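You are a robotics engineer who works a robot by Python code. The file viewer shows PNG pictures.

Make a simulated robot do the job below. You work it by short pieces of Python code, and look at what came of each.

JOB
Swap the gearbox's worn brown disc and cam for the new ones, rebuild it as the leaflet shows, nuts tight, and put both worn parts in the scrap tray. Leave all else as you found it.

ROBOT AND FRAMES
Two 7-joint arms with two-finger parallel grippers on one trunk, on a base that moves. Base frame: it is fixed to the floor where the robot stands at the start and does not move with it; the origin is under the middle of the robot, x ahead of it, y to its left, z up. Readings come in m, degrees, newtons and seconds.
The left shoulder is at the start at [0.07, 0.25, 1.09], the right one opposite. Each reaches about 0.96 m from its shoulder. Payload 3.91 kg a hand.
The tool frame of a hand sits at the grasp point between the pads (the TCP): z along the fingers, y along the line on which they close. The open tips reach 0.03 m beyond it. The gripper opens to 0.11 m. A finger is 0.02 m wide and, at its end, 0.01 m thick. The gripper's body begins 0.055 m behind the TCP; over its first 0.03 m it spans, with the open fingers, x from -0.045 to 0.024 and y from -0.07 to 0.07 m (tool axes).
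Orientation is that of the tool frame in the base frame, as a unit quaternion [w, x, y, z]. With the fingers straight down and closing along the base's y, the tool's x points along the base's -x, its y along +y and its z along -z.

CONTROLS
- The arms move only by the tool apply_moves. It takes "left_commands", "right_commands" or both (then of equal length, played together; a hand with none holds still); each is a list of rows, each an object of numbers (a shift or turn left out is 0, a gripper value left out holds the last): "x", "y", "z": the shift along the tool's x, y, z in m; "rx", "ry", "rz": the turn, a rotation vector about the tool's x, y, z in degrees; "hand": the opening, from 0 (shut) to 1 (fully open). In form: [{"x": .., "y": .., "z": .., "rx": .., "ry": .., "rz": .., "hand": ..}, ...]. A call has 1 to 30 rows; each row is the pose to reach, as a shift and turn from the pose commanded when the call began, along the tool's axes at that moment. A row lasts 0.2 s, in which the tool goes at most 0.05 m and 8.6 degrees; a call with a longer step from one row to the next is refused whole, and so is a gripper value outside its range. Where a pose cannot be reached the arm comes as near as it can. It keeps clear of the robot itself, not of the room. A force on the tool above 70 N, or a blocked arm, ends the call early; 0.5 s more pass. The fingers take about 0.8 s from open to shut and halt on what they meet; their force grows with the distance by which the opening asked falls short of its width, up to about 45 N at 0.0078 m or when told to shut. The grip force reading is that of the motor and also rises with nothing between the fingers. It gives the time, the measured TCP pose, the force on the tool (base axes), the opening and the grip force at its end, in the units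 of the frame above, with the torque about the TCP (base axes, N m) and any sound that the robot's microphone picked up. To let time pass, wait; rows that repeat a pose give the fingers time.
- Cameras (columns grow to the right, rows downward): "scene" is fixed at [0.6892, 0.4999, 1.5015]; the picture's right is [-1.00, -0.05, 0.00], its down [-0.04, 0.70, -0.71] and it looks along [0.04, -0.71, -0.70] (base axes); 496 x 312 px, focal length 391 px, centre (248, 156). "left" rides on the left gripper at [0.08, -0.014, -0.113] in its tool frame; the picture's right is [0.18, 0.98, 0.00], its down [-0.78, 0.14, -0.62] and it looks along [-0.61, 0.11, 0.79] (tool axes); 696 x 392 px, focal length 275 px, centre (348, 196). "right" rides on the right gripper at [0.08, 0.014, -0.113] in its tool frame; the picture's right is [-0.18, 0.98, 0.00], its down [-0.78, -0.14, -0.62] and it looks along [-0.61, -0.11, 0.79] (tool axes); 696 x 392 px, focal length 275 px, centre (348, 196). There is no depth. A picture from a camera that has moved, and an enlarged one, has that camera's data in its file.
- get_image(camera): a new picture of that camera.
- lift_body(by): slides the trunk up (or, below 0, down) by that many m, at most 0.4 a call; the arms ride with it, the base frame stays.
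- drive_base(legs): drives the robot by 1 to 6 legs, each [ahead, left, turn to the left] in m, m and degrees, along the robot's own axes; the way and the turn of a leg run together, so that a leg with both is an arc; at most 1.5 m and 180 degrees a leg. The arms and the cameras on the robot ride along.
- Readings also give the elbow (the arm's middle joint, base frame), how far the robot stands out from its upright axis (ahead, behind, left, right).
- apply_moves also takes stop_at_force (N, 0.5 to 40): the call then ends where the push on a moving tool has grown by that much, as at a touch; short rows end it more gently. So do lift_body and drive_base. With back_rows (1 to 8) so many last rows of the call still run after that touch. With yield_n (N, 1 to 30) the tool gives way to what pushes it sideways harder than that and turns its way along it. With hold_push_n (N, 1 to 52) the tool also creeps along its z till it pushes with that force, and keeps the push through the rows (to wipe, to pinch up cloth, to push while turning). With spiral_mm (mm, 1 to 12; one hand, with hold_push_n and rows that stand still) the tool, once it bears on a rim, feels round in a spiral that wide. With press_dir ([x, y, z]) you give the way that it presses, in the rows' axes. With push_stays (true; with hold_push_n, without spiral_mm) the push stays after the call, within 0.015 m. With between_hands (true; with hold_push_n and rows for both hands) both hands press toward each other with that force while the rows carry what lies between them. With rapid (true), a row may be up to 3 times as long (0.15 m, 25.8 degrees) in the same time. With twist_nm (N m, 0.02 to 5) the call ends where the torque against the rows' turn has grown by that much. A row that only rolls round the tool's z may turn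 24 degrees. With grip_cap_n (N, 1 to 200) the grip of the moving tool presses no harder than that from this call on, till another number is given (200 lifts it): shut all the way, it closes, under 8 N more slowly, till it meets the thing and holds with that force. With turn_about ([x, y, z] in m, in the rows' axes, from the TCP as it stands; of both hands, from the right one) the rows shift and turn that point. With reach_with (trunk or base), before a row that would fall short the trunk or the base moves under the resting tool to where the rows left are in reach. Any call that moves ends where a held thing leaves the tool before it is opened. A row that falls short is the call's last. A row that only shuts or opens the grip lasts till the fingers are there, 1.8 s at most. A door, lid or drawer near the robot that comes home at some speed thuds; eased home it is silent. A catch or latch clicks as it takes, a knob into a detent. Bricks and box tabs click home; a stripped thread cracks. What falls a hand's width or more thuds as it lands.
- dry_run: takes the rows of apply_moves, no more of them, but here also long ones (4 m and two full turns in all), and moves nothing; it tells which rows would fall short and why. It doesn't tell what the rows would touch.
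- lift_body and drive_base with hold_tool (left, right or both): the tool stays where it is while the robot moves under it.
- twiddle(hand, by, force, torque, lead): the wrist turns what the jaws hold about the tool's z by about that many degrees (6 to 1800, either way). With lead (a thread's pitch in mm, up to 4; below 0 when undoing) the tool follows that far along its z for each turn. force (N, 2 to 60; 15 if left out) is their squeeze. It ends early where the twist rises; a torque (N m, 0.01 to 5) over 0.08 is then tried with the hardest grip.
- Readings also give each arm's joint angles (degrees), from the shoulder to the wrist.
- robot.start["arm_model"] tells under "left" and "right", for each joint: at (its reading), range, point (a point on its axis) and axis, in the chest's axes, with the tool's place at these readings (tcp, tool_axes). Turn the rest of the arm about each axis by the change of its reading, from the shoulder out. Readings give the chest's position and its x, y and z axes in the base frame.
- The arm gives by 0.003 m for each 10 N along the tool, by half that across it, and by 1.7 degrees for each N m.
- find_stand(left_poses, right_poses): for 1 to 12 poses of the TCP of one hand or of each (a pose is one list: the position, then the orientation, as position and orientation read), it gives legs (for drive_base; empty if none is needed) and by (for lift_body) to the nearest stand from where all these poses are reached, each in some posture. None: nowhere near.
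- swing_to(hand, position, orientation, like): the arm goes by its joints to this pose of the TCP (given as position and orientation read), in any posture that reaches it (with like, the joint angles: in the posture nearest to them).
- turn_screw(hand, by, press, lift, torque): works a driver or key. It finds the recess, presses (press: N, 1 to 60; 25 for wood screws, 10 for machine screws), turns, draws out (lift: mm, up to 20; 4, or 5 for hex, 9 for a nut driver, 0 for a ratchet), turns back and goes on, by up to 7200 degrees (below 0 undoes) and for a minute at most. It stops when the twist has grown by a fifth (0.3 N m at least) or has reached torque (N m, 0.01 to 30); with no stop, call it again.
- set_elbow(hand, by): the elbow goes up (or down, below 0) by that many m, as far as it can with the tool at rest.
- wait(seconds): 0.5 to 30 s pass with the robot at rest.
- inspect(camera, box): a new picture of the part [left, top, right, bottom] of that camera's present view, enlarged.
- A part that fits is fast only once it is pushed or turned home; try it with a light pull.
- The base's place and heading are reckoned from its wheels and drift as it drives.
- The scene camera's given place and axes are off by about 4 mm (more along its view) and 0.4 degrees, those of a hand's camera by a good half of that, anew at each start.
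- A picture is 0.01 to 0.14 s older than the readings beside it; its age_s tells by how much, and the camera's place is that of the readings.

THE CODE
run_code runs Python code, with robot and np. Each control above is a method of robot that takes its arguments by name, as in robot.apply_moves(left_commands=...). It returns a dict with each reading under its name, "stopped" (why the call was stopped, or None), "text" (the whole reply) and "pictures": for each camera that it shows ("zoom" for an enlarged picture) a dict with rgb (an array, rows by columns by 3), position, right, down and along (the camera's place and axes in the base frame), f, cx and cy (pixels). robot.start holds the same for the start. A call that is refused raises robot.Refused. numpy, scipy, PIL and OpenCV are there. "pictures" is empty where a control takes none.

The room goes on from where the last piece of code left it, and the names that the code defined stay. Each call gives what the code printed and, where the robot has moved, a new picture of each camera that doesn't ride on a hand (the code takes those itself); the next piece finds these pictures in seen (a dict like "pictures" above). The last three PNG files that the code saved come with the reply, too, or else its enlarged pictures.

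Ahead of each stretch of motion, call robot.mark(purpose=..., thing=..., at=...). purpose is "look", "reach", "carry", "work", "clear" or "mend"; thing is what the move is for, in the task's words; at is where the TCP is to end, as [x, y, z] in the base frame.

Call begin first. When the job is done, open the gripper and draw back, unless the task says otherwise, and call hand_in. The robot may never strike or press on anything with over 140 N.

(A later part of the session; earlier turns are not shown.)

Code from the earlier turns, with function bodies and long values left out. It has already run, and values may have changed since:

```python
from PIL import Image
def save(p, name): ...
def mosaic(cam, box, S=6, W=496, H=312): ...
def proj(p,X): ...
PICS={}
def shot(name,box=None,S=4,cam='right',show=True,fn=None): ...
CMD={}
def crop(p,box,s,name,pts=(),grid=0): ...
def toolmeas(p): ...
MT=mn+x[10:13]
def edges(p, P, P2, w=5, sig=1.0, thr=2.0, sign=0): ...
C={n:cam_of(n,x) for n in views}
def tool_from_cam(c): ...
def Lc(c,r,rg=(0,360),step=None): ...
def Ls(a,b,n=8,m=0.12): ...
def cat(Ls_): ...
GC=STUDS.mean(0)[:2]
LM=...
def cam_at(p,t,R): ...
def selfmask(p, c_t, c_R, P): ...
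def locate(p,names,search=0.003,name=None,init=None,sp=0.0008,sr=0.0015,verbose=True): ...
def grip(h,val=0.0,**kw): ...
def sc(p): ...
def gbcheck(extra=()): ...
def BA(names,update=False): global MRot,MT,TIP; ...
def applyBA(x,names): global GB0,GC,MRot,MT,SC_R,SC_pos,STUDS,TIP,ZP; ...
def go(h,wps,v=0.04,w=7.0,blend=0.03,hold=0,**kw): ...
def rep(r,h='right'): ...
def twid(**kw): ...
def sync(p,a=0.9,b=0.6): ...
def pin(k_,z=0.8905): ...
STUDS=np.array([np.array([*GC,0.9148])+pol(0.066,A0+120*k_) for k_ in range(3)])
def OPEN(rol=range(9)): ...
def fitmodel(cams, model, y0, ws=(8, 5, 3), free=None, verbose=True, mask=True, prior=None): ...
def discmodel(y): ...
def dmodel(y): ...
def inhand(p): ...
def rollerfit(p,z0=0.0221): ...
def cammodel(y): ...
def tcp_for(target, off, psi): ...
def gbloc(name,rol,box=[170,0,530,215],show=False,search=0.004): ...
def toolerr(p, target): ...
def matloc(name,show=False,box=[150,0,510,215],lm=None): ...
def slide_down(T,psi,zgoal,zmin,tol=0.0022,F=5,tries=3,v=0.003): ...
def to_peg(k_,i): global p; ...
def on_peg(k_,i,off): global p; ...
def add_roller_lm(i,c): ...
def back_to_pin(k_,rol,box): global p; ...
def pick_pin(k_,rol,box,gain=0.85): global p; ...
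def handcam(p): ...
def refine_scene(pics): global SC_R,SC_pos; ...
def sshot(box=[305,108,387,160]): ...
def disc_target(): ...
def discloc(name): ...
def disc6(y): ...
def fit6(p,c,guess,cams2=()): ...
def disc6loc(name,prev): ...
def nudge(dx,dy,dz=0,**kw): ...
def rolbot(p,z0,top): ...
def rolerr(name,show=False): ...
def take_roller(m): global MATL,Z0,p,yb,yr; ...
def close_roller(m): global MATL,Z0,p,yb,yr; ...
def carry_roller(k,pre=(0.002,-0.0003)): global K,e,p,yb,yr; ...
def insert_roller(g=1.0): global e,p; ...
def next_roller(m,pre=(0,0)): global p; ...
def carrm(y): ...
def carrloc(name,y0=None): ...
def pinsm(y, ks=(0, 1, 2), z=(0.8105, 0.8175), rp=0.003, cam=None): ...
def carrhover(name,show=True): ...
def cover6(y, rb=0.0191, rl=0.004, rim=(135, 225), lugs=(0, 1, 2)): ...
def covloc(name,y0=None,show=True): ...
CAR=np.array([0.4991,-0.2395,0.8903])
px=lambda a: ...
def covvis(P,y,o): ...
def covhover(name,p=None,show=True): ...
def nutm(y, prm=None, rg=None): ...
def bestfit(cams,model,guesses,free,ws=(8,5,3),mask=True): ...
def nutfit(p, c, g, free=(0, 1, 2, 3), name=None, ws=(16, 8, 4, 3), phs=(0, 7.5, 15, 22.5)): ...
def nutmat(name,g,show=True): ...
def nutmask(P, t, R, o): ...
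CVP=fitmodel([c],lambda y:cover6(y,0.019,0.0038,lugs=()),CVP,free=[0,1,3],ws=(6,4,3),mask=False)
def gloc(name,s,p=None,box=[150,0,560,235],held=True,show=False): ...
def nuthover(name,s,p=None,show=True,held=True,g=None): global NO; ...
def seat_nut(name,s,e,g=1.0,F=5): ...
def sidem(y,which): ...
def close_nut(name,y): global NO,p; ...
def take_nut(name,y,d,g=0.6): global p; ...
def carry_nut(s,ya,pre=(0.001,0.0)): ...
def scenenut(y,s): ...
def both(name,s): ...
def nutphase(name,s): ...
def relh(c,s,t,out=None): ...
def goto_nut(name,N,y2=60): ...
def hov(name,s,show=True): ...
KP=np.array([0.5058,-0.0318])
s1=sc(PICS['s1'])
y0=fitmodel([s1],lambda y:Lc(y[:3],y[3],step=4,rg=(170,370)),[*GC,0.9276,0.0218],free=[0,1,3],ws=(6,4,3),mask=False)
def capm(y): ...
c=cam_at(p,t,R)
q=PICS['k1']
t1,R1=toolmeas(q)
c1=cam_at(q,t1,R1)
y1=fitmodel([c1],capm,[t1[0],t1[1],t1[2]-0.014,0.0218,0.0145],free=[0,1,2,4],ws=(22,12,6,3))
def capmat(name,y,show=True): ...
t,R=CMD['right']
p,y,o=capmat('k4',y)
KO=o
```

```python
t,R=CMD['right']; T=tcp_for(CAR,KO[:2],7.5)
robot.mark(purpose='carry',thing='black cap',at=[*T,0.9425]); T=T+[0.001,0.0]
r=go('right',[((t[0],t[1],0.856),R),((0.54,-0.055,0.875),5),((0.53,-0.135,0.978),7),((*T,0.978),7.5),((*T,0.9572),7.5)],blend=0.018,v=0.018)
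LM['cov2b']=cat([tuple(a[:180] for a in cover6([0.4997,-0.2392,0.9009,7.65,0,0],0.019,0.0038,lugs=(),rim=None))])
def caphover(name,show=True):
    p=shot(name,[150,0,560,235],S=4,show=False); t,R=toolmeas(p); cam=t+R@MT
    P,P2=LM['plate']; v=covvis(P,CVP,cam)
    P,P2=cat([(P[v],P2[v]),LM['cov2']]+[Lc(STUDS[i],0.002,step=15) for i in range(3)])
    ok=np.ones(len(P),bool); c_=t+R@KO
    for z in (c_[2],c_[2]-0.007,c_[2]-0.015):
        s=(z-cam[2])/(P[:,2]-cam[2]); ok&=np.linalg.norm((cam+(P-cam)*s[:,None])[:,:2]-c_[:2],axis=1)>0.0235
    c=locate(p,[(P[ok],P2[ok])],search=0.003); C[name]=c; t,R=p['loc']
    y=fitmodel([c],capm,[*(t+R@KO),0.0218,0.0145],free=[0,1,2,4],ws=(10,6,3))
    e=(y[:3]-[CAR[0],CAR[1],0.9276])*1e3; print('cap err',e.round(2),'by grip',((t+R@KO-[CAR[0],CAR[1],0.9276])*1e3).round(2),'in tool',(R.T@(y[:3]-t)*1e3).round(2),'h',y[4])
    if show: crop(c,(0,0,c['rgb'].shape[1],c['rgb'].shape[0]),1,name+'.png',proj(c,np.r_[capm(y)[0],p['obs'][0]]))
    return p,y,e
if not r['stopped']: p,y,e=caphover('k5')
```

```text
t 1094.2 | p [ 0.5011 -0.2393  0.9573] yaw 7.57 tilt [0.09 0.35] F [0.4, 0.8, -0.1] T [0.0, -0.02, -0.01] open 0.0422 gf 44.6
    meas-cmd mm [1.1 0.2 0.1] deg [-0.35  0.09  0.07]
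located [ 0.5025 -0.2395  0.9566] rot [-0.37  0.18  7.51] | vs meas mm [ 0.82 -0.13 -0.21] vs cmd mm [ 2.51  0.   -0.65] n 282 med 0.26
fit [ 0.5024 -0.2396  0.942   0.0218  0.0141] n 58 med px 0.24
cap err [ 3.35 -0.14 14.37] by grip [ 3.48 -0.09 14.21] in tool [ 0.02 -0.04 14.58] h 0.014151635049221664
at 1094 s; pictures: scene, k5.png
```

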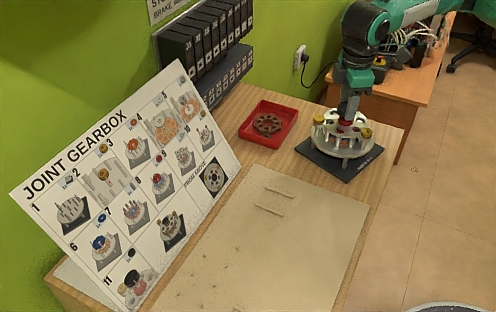

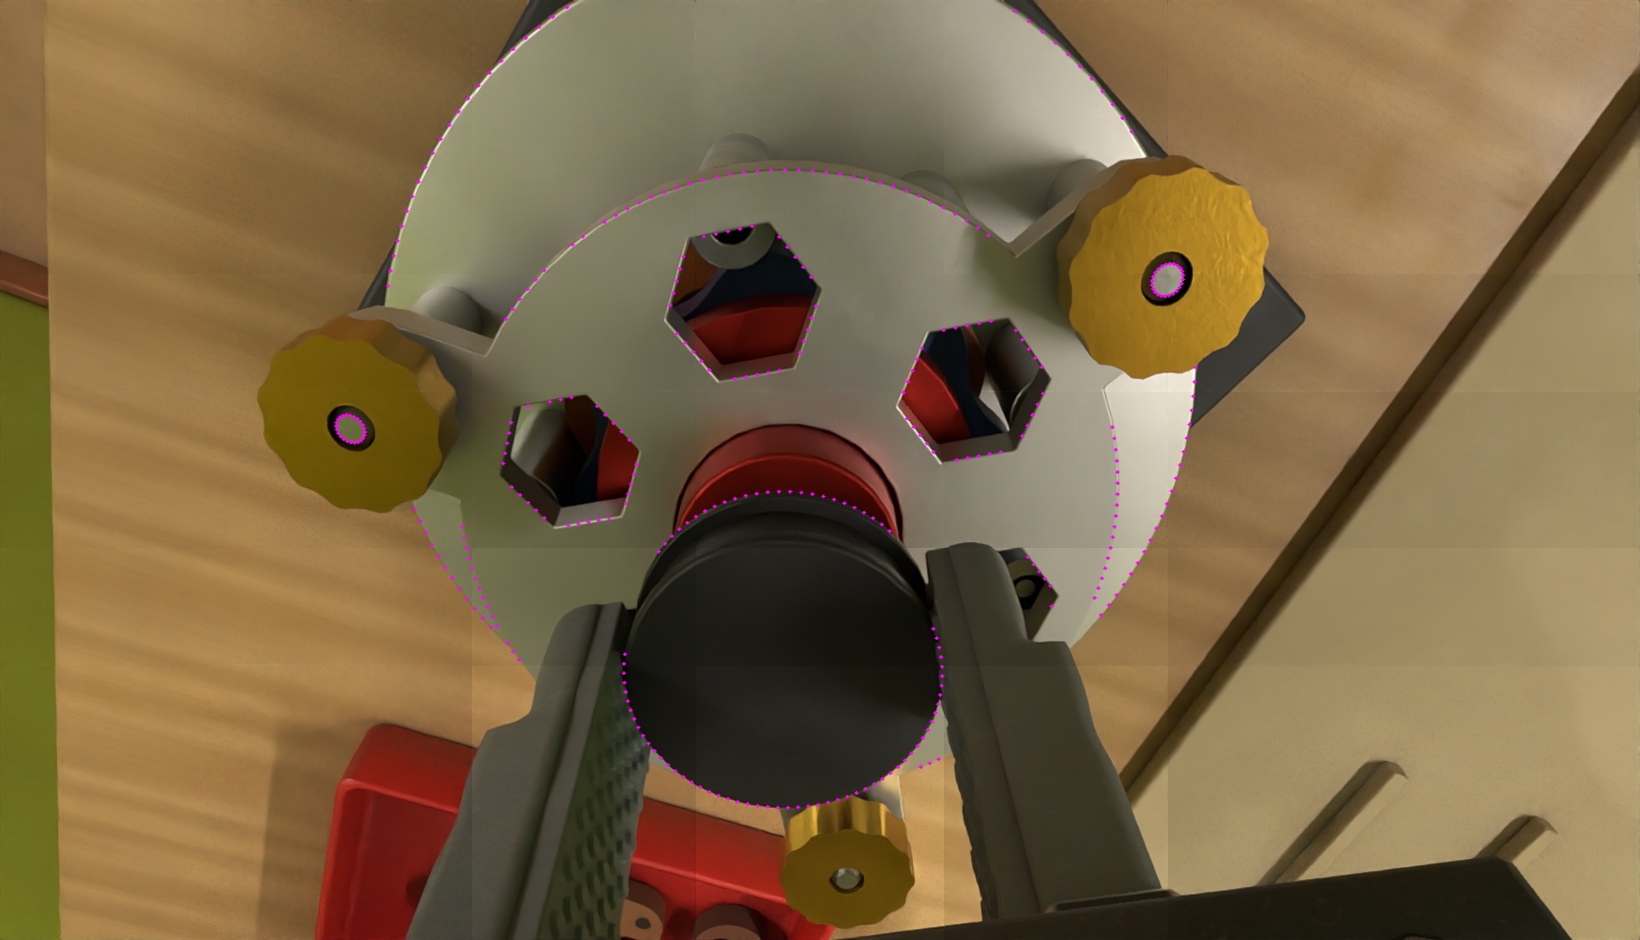

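```python
nudge(-2.8,0.1,-1.5,hold=1)
p,y,e=caphover('k6')
```

```text
t 1094.7 | p [ 0.4978 -0.2395  0.9556] yaw 7.57 tilt [0.08 0.46] F [0.0, -0.1, 0.3] T [0.02, -0.03, 0.03] open 0.0422 gf 45.1
    meas-cmd mm [ 0.6 -0.1 -0.1] deg [-0.46  0.08  0.07]
located [ 0.4982 -0.2393  0.9558] rot [-0.41  0.17  7.52] | vs meas mm [0.5  0.36 0.57] vs cmd mm [0.98 0.1  0.08] n 290 med 0.27
fit [ 0.4982 -0.2394  0.9411  0.0218  0.0143] n 59 med px 0.24
cap err [-0.89  0.05 13.47] by grip [-0.85  0.09 13.43] in tool [-0.07 -0.06 14.71] h 0.014346813966731044
at 1095 s; pictures: scene, k6.png
```

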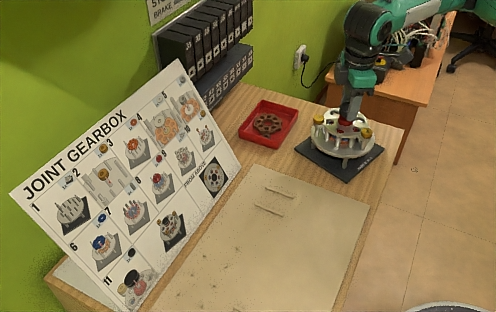

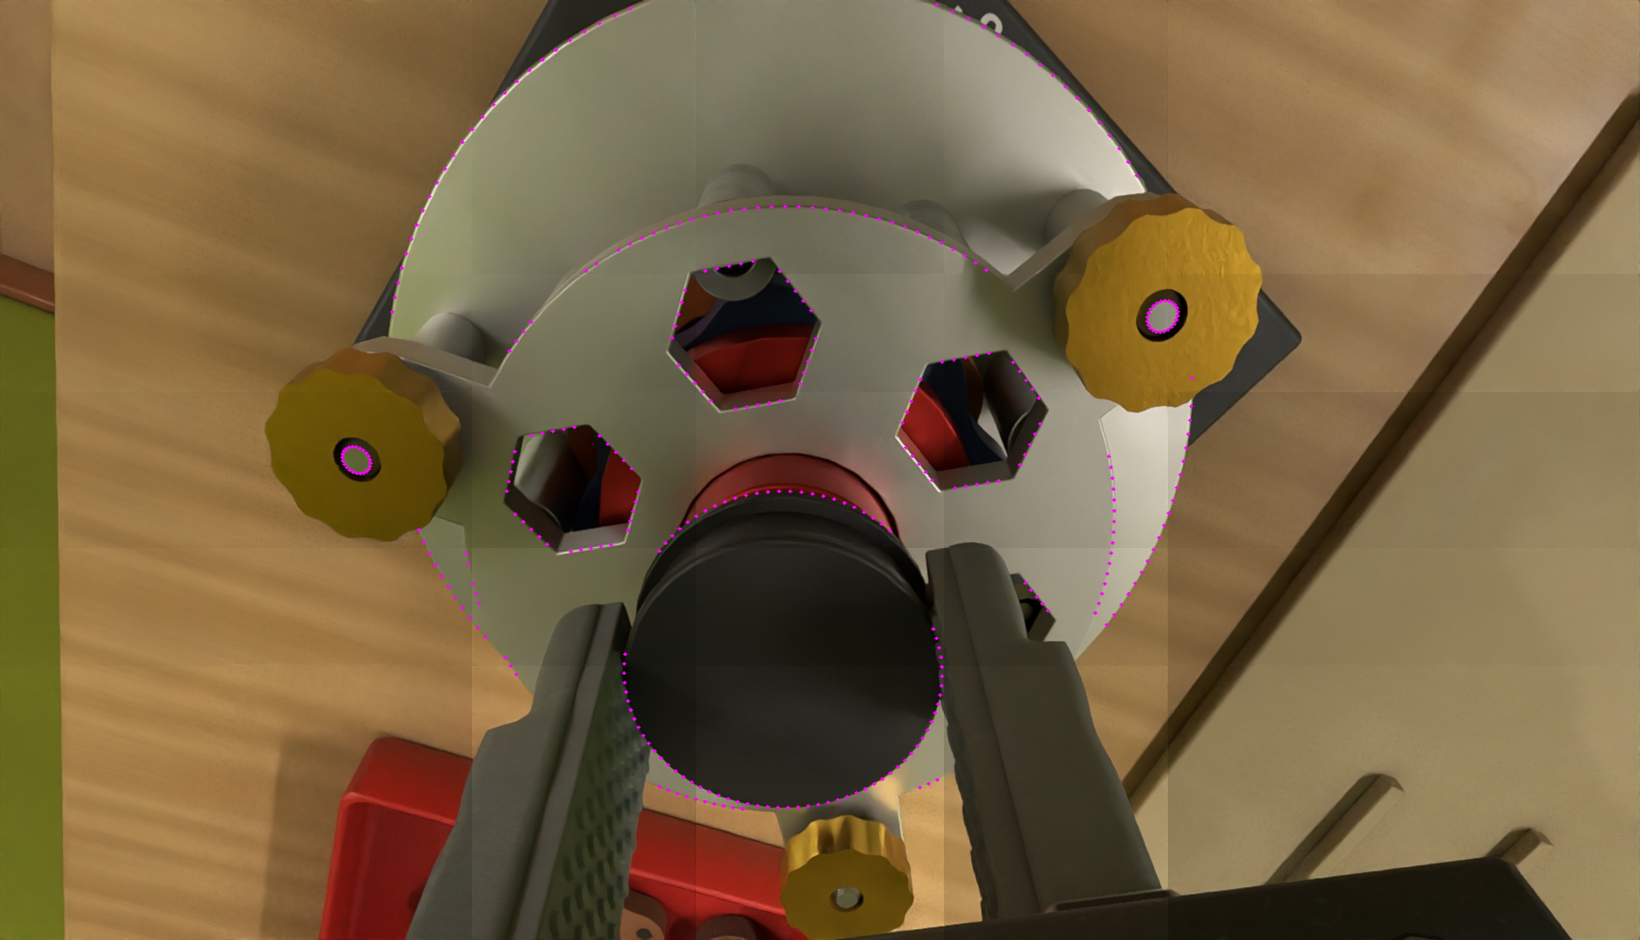

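```python
t,R=CMD['right']
r=go('right',[(t+np.array([0.7,0,-0.5])*1e-3,R),(t+np.array([0.7,0,-14.0])*1e-3,R)],v=0.003,blend=0.0003,stop_at_force=5)
p,y,e=caphover('k7')
```

```text
t 1096.3 | p [ 0.4986 -0.2406  0.9421] yaw 7.57 tilt [0.1  0.24] F [1.8, 1.1, 1.4] T [0.09, -0.06, 0.05] open 0.0422 gf 44.5
    heard: snap
    meas-cmd mm [ 0.7 -1.2  0.4] deg [-0.24  0.1   0.07]
located [ 0.4985 -0.2402  0.9421] rot [-0.3   0.14  7.52] | vs meas mm [0.17 0.47 0.04] vs cmd mm [ 0.57 -0.78  0.42] n 295 med 0.49
fit [ 0.4987 -0.2403  0.9272  0.0218  0.0144] n 52 med px 0.25
cap err [-0.38 -0.77 -0.41] by grip [-0.56 -0.76 -0.22] in tool [-0.28 -0.05 14.93] h 0.01441754314126159
at 1096 s; pictures: scene, k7.png
```

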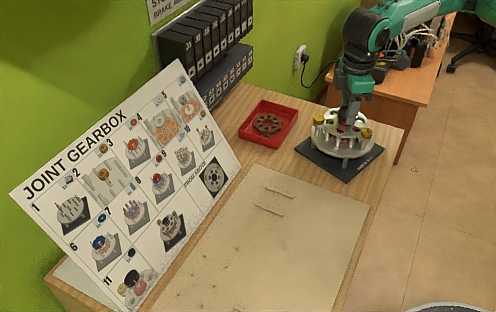

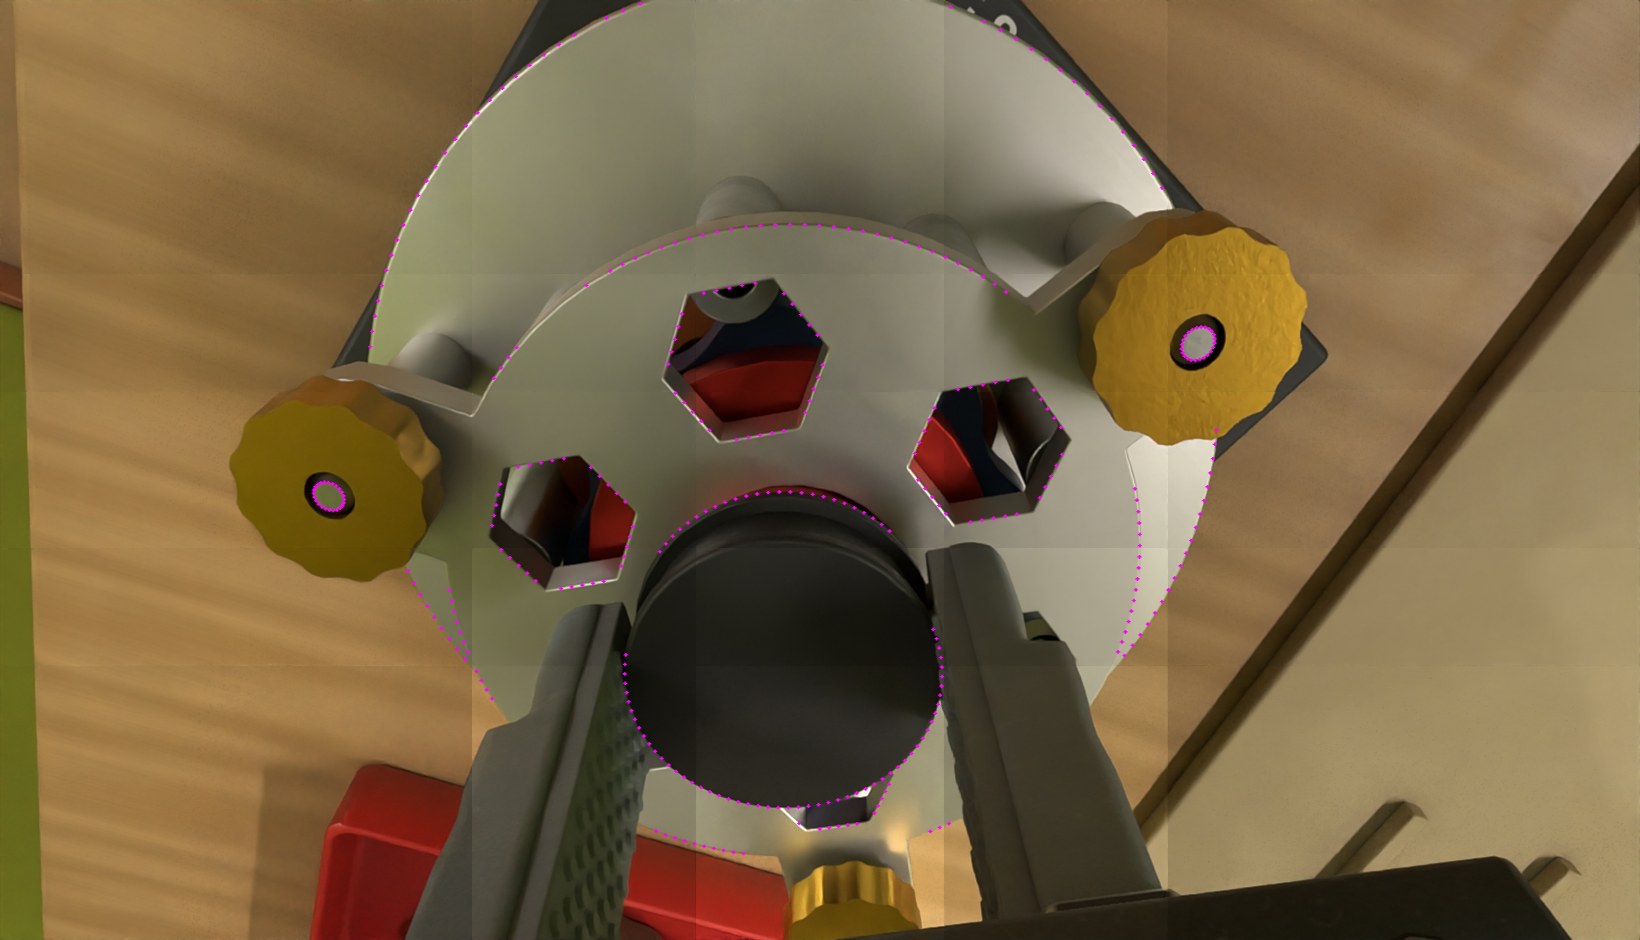

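```python
robot.mark(purpose='work',thing='black cap',at=[*GC,0.9425])
def flz(name):
    c=C[name]; t,R=PICS[name]['loc']; cc=t+R@KO
    P,P2=Lc((cc[0],cc[1],0.8903),0.0328,rg=(90,280),step=1.5); v=covvis(P,CVP,np.array(c['position']))
    return fitmodel([c],lambda y:tuple(a[v] for a in Lc(y[:3],0.0328,rg=(90,280),step=1.5)),[cc[0],cc[1],0.8903+cc[2]-0.9274],free=[2],ws=(8,5,3),mask=False)
print(flz('k7'))
r=nudge(0.4,0.6,2.6,v=0.002,stop_at_force=5,hold=1)
p,y,e=caphover('k8'); print(flz('k8'))
```

```text
fit [ 0.4985 -0.2403  0.8921] n 26 med px 0.84
[ 0.4985 -0.2403  0.8922]
t 1097.2 | p [ 0.4985 -0.2402  0.9424] yaw 7.57 tilt [-0.14  0.34] F [1.8, 0.1, -2.4] T [-0.03, -0.13, 0.02] open 0.0422 gf 44.6
    meas-cmd mm [ 0.2 -1.4 -1.9] deg [-0.34 -0.14  0.07]
located [ 0.4986 -0.2394  0.9424] rot [-0.29 -0.1   7.54] | vs meas mm [-0.16  0.62 -0.06] vs cmd mm [ 0.3  -0.63 -1.93] n 288 med 0.48
fit [ 0.4991 -0.2395  0.9272  0.0218  0.0177] n 47 med px 0.30
cap err [ 0.05 -0.03 -0.39] by grip [-0.37 -0.    0.02] in tool [-0.53 -0.1  15.16] h 0.01769805372965746
fit [ 0.4987 -0.2395  0.8912] n 53 med px 0.25
[ 0.4987 -0.2395  0.8912]
at 1097 s; pictures: scene, k8.png
```

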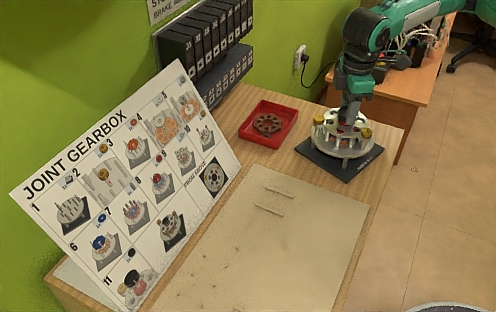

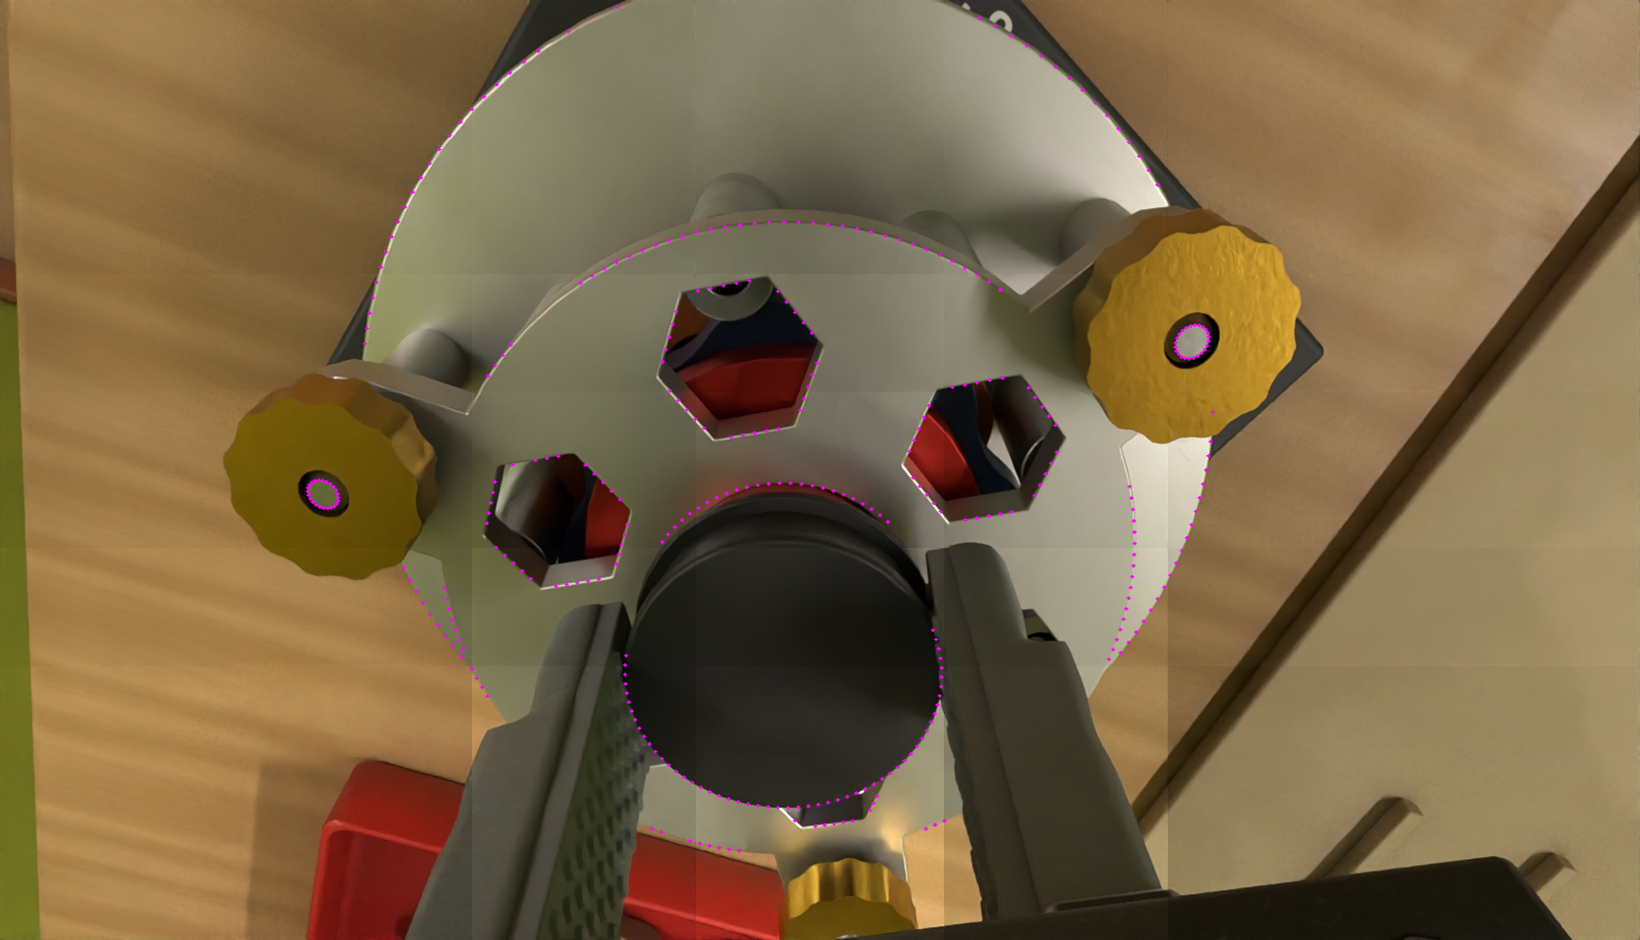

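```python
robot.mark(purpose='clear',thing='black cap',at=[0.40,-0.27,1.05])
t,R=CMD['right']
go('right',[(t+np.array([0.0003,0,-0.0015]),R,0.056)],hold=2)
t,R=CMD['right']
go('right',[((t[0],t[1],1.0),7.5,0.058),((0.40,-0.27,1.05),5,0.11)],blend=0.025,v=0.03)
m=sc(mosaic('scene',[280,90,400,195])); PICS['fin_s']=m
a=PICS['s1']['rgb'].astype(np.uint8); b=m['rgb'].astype(np.uint8); print(a.shape,b.shape,m['cx'],m['cy'])
Image.fromarray(np.hstack([a,b])).resize((1800,788),Image.LANCZOS).save('cmp.png')
p=shot('fin_h',[200,60,560,260],S=4,show=True)
```

```text
t 1097.9 | p [ 0.4972 -0.24    0.9416] yaw 7.57 tilt [-0.02  0.34] F [-0.7, -0.8, -0.2] T [0.01, -0.01, -0.03] open 0.0563 gf 0.0
    meas-cmd mm [-1.4 -1.2 -1.2] deg [-0.34 -0.02  0.07]
t 1099.8 | p [ 0.4012 -0.2721  1.0511] yaw 5.04 tilt [-0.01  0.23] F [-0.1, -0.6, 0.3] T [0.0, -0.01, -0.02] open 0.1094 gf 0.0
    meas-cmd mm [ 1.2 -2.1  1.1] deg [-0.23 -0.01  0.04]
(630, 720, 3) (630, 720, 3) -192.0 396.0
at 1100 s; pictures: scene, cmp.png, fin_h.png
```

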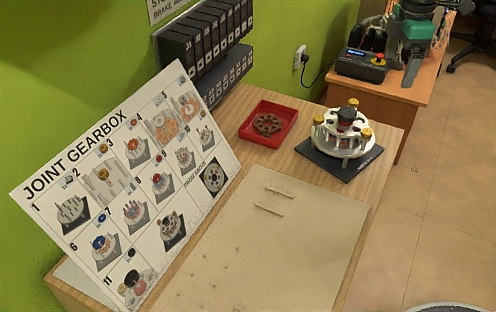

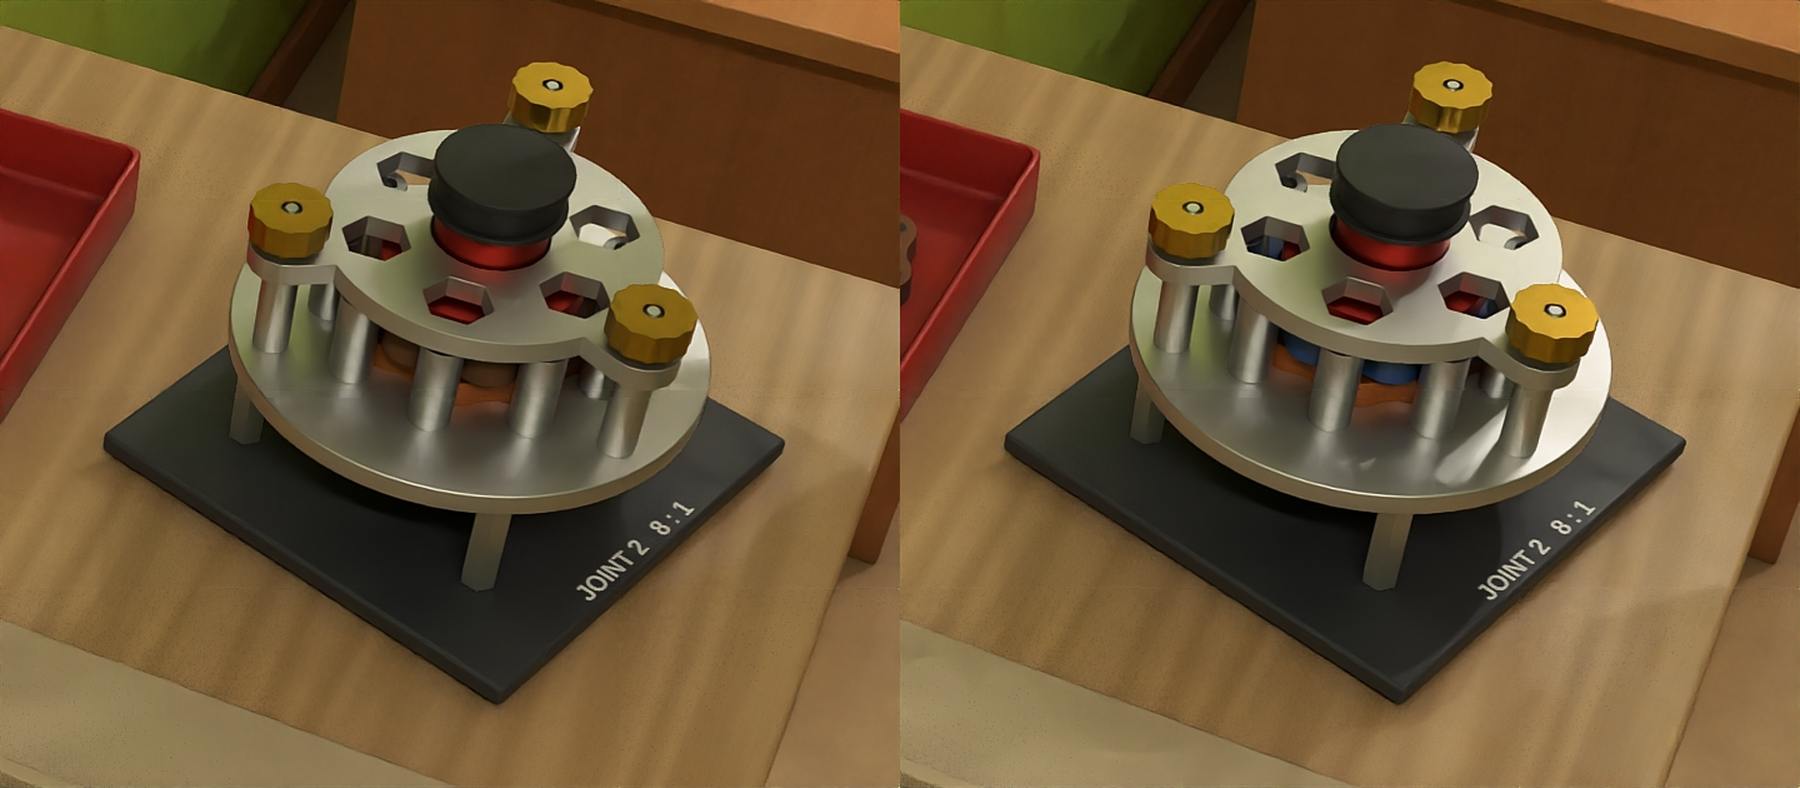

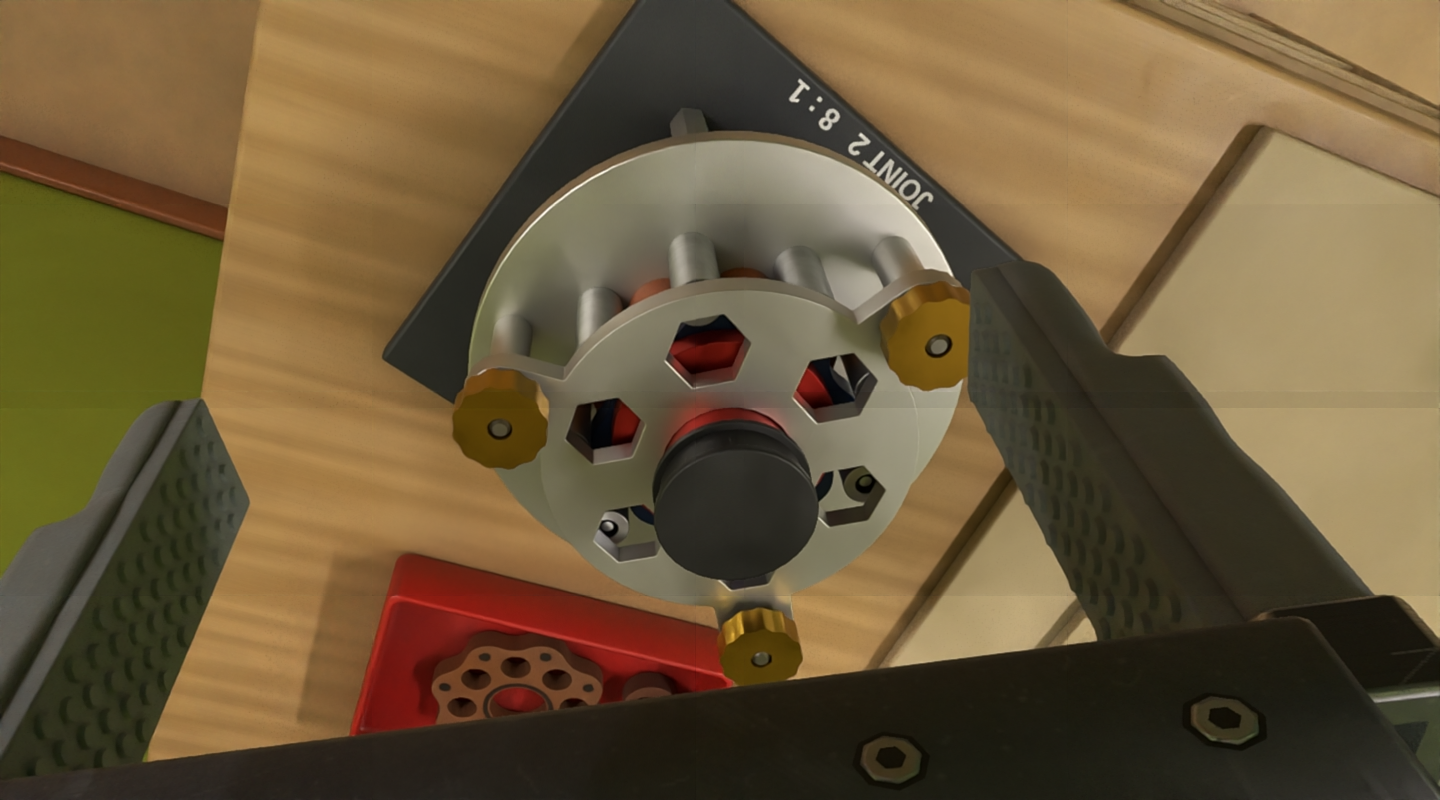

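```python
for nm,c in (('start',s1),('end',m)):
    out=[]
    for s in range(3):
        b=bestfit([c],nutm,[[*STUDS[s],ph] for ph in np.arange(0,30,5)],[0,2,3],ws=(4,3,2),mask=False)
        h=fitmodel([c],lambda y:Lc(y[:3],y[3],step=6),[*b[1][:3],0.0033],free=[0,2,3],ws=(2,2),mask=False,verbose=False)
        out.append(((b[1][2]-0.9148)*1e3,(h[2]-0.9148)*1e3,b[1][3]%30))
    k=fitmodel([c],lambda y:Lc(y[:3],y[3],step=4,rg=(170,370)),[*GC,0.9276,0.0218],free=[0,2],ws=(6,4,3),mask=False,verbose=False)
    print(nm,np.round(out,2).tolist(),'cap',k.round(4))
tr=mosaic('scene',[228,92,310,152]); Image.fromarray(tr['rgb'].astype(np.uint8)).resize((984,720),Image.LANCZOS).save('tray.png')
a=robot.start['pictures']['scene']['rgb']; b=robot.get_image(camera='scene')['pictures']['scene']['rgb']
Image.fromarray(np.vstack([a,b]).astype(np.uint8)).resize((992,1248),Image.LANCZOS).save('whole.png')
```

```text
start [[0.09, 0.08, 21.32], [-0.0, -0.05, 21.45], [-0.03, -0.04, 21.47]] cap [ 0.4994 -0.2396  0.9274  0.0218]
end [[-0.02, 0.03, 26.0], [0.06, 0.1, 21.39], [-0.0, 0.01, 5.45]] cap [ 0.4989 -0.2396  0.9275  0.0218]
at 1100 s; pictures: tray.png, whole.png
```

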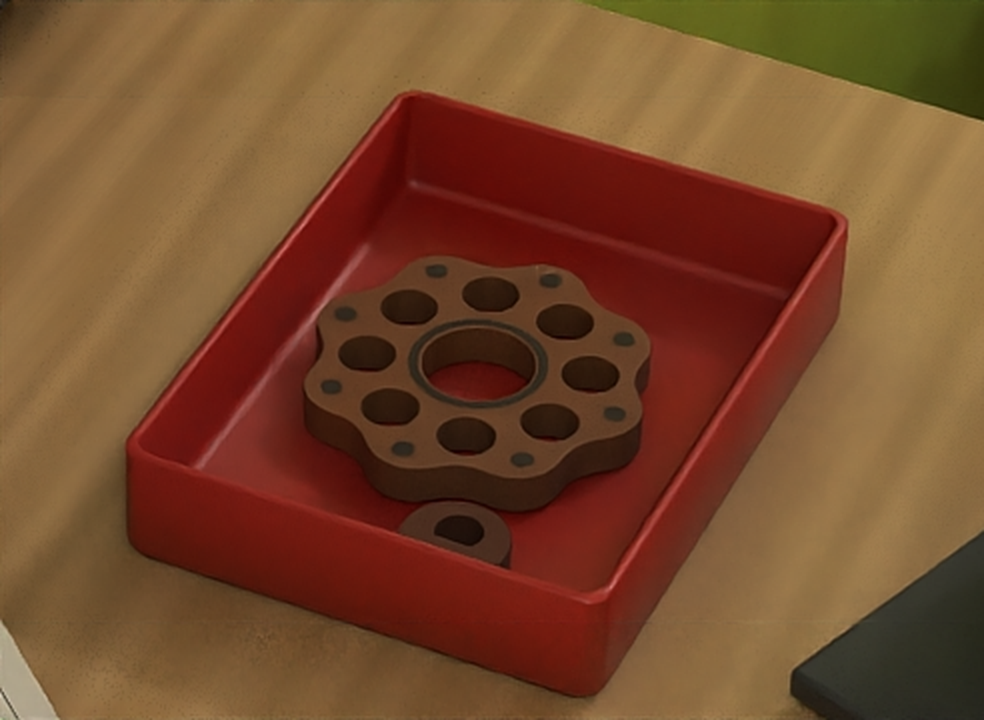

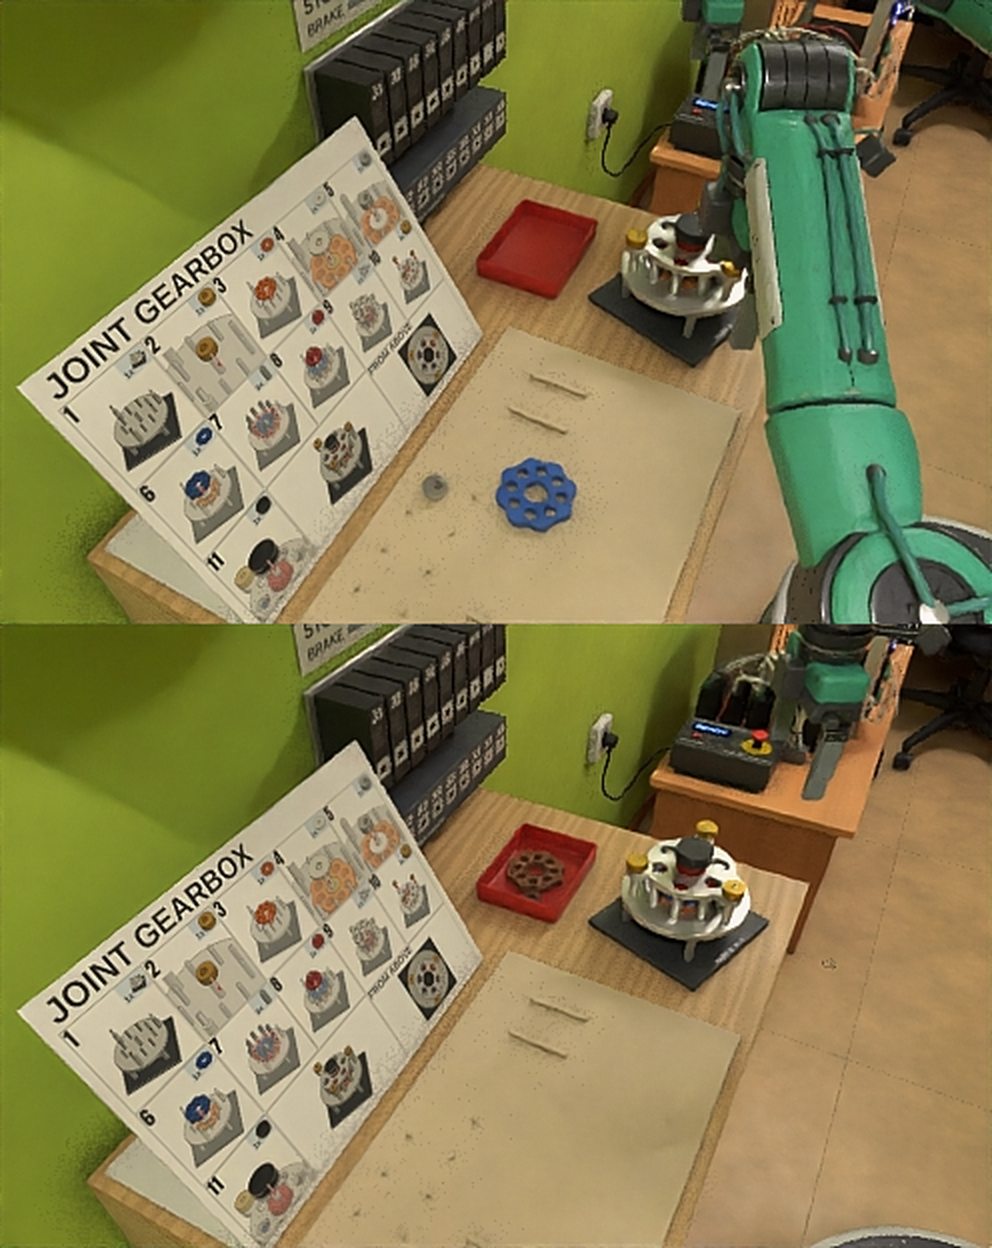

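Request:
hand_in()

```text
Handed in.
```

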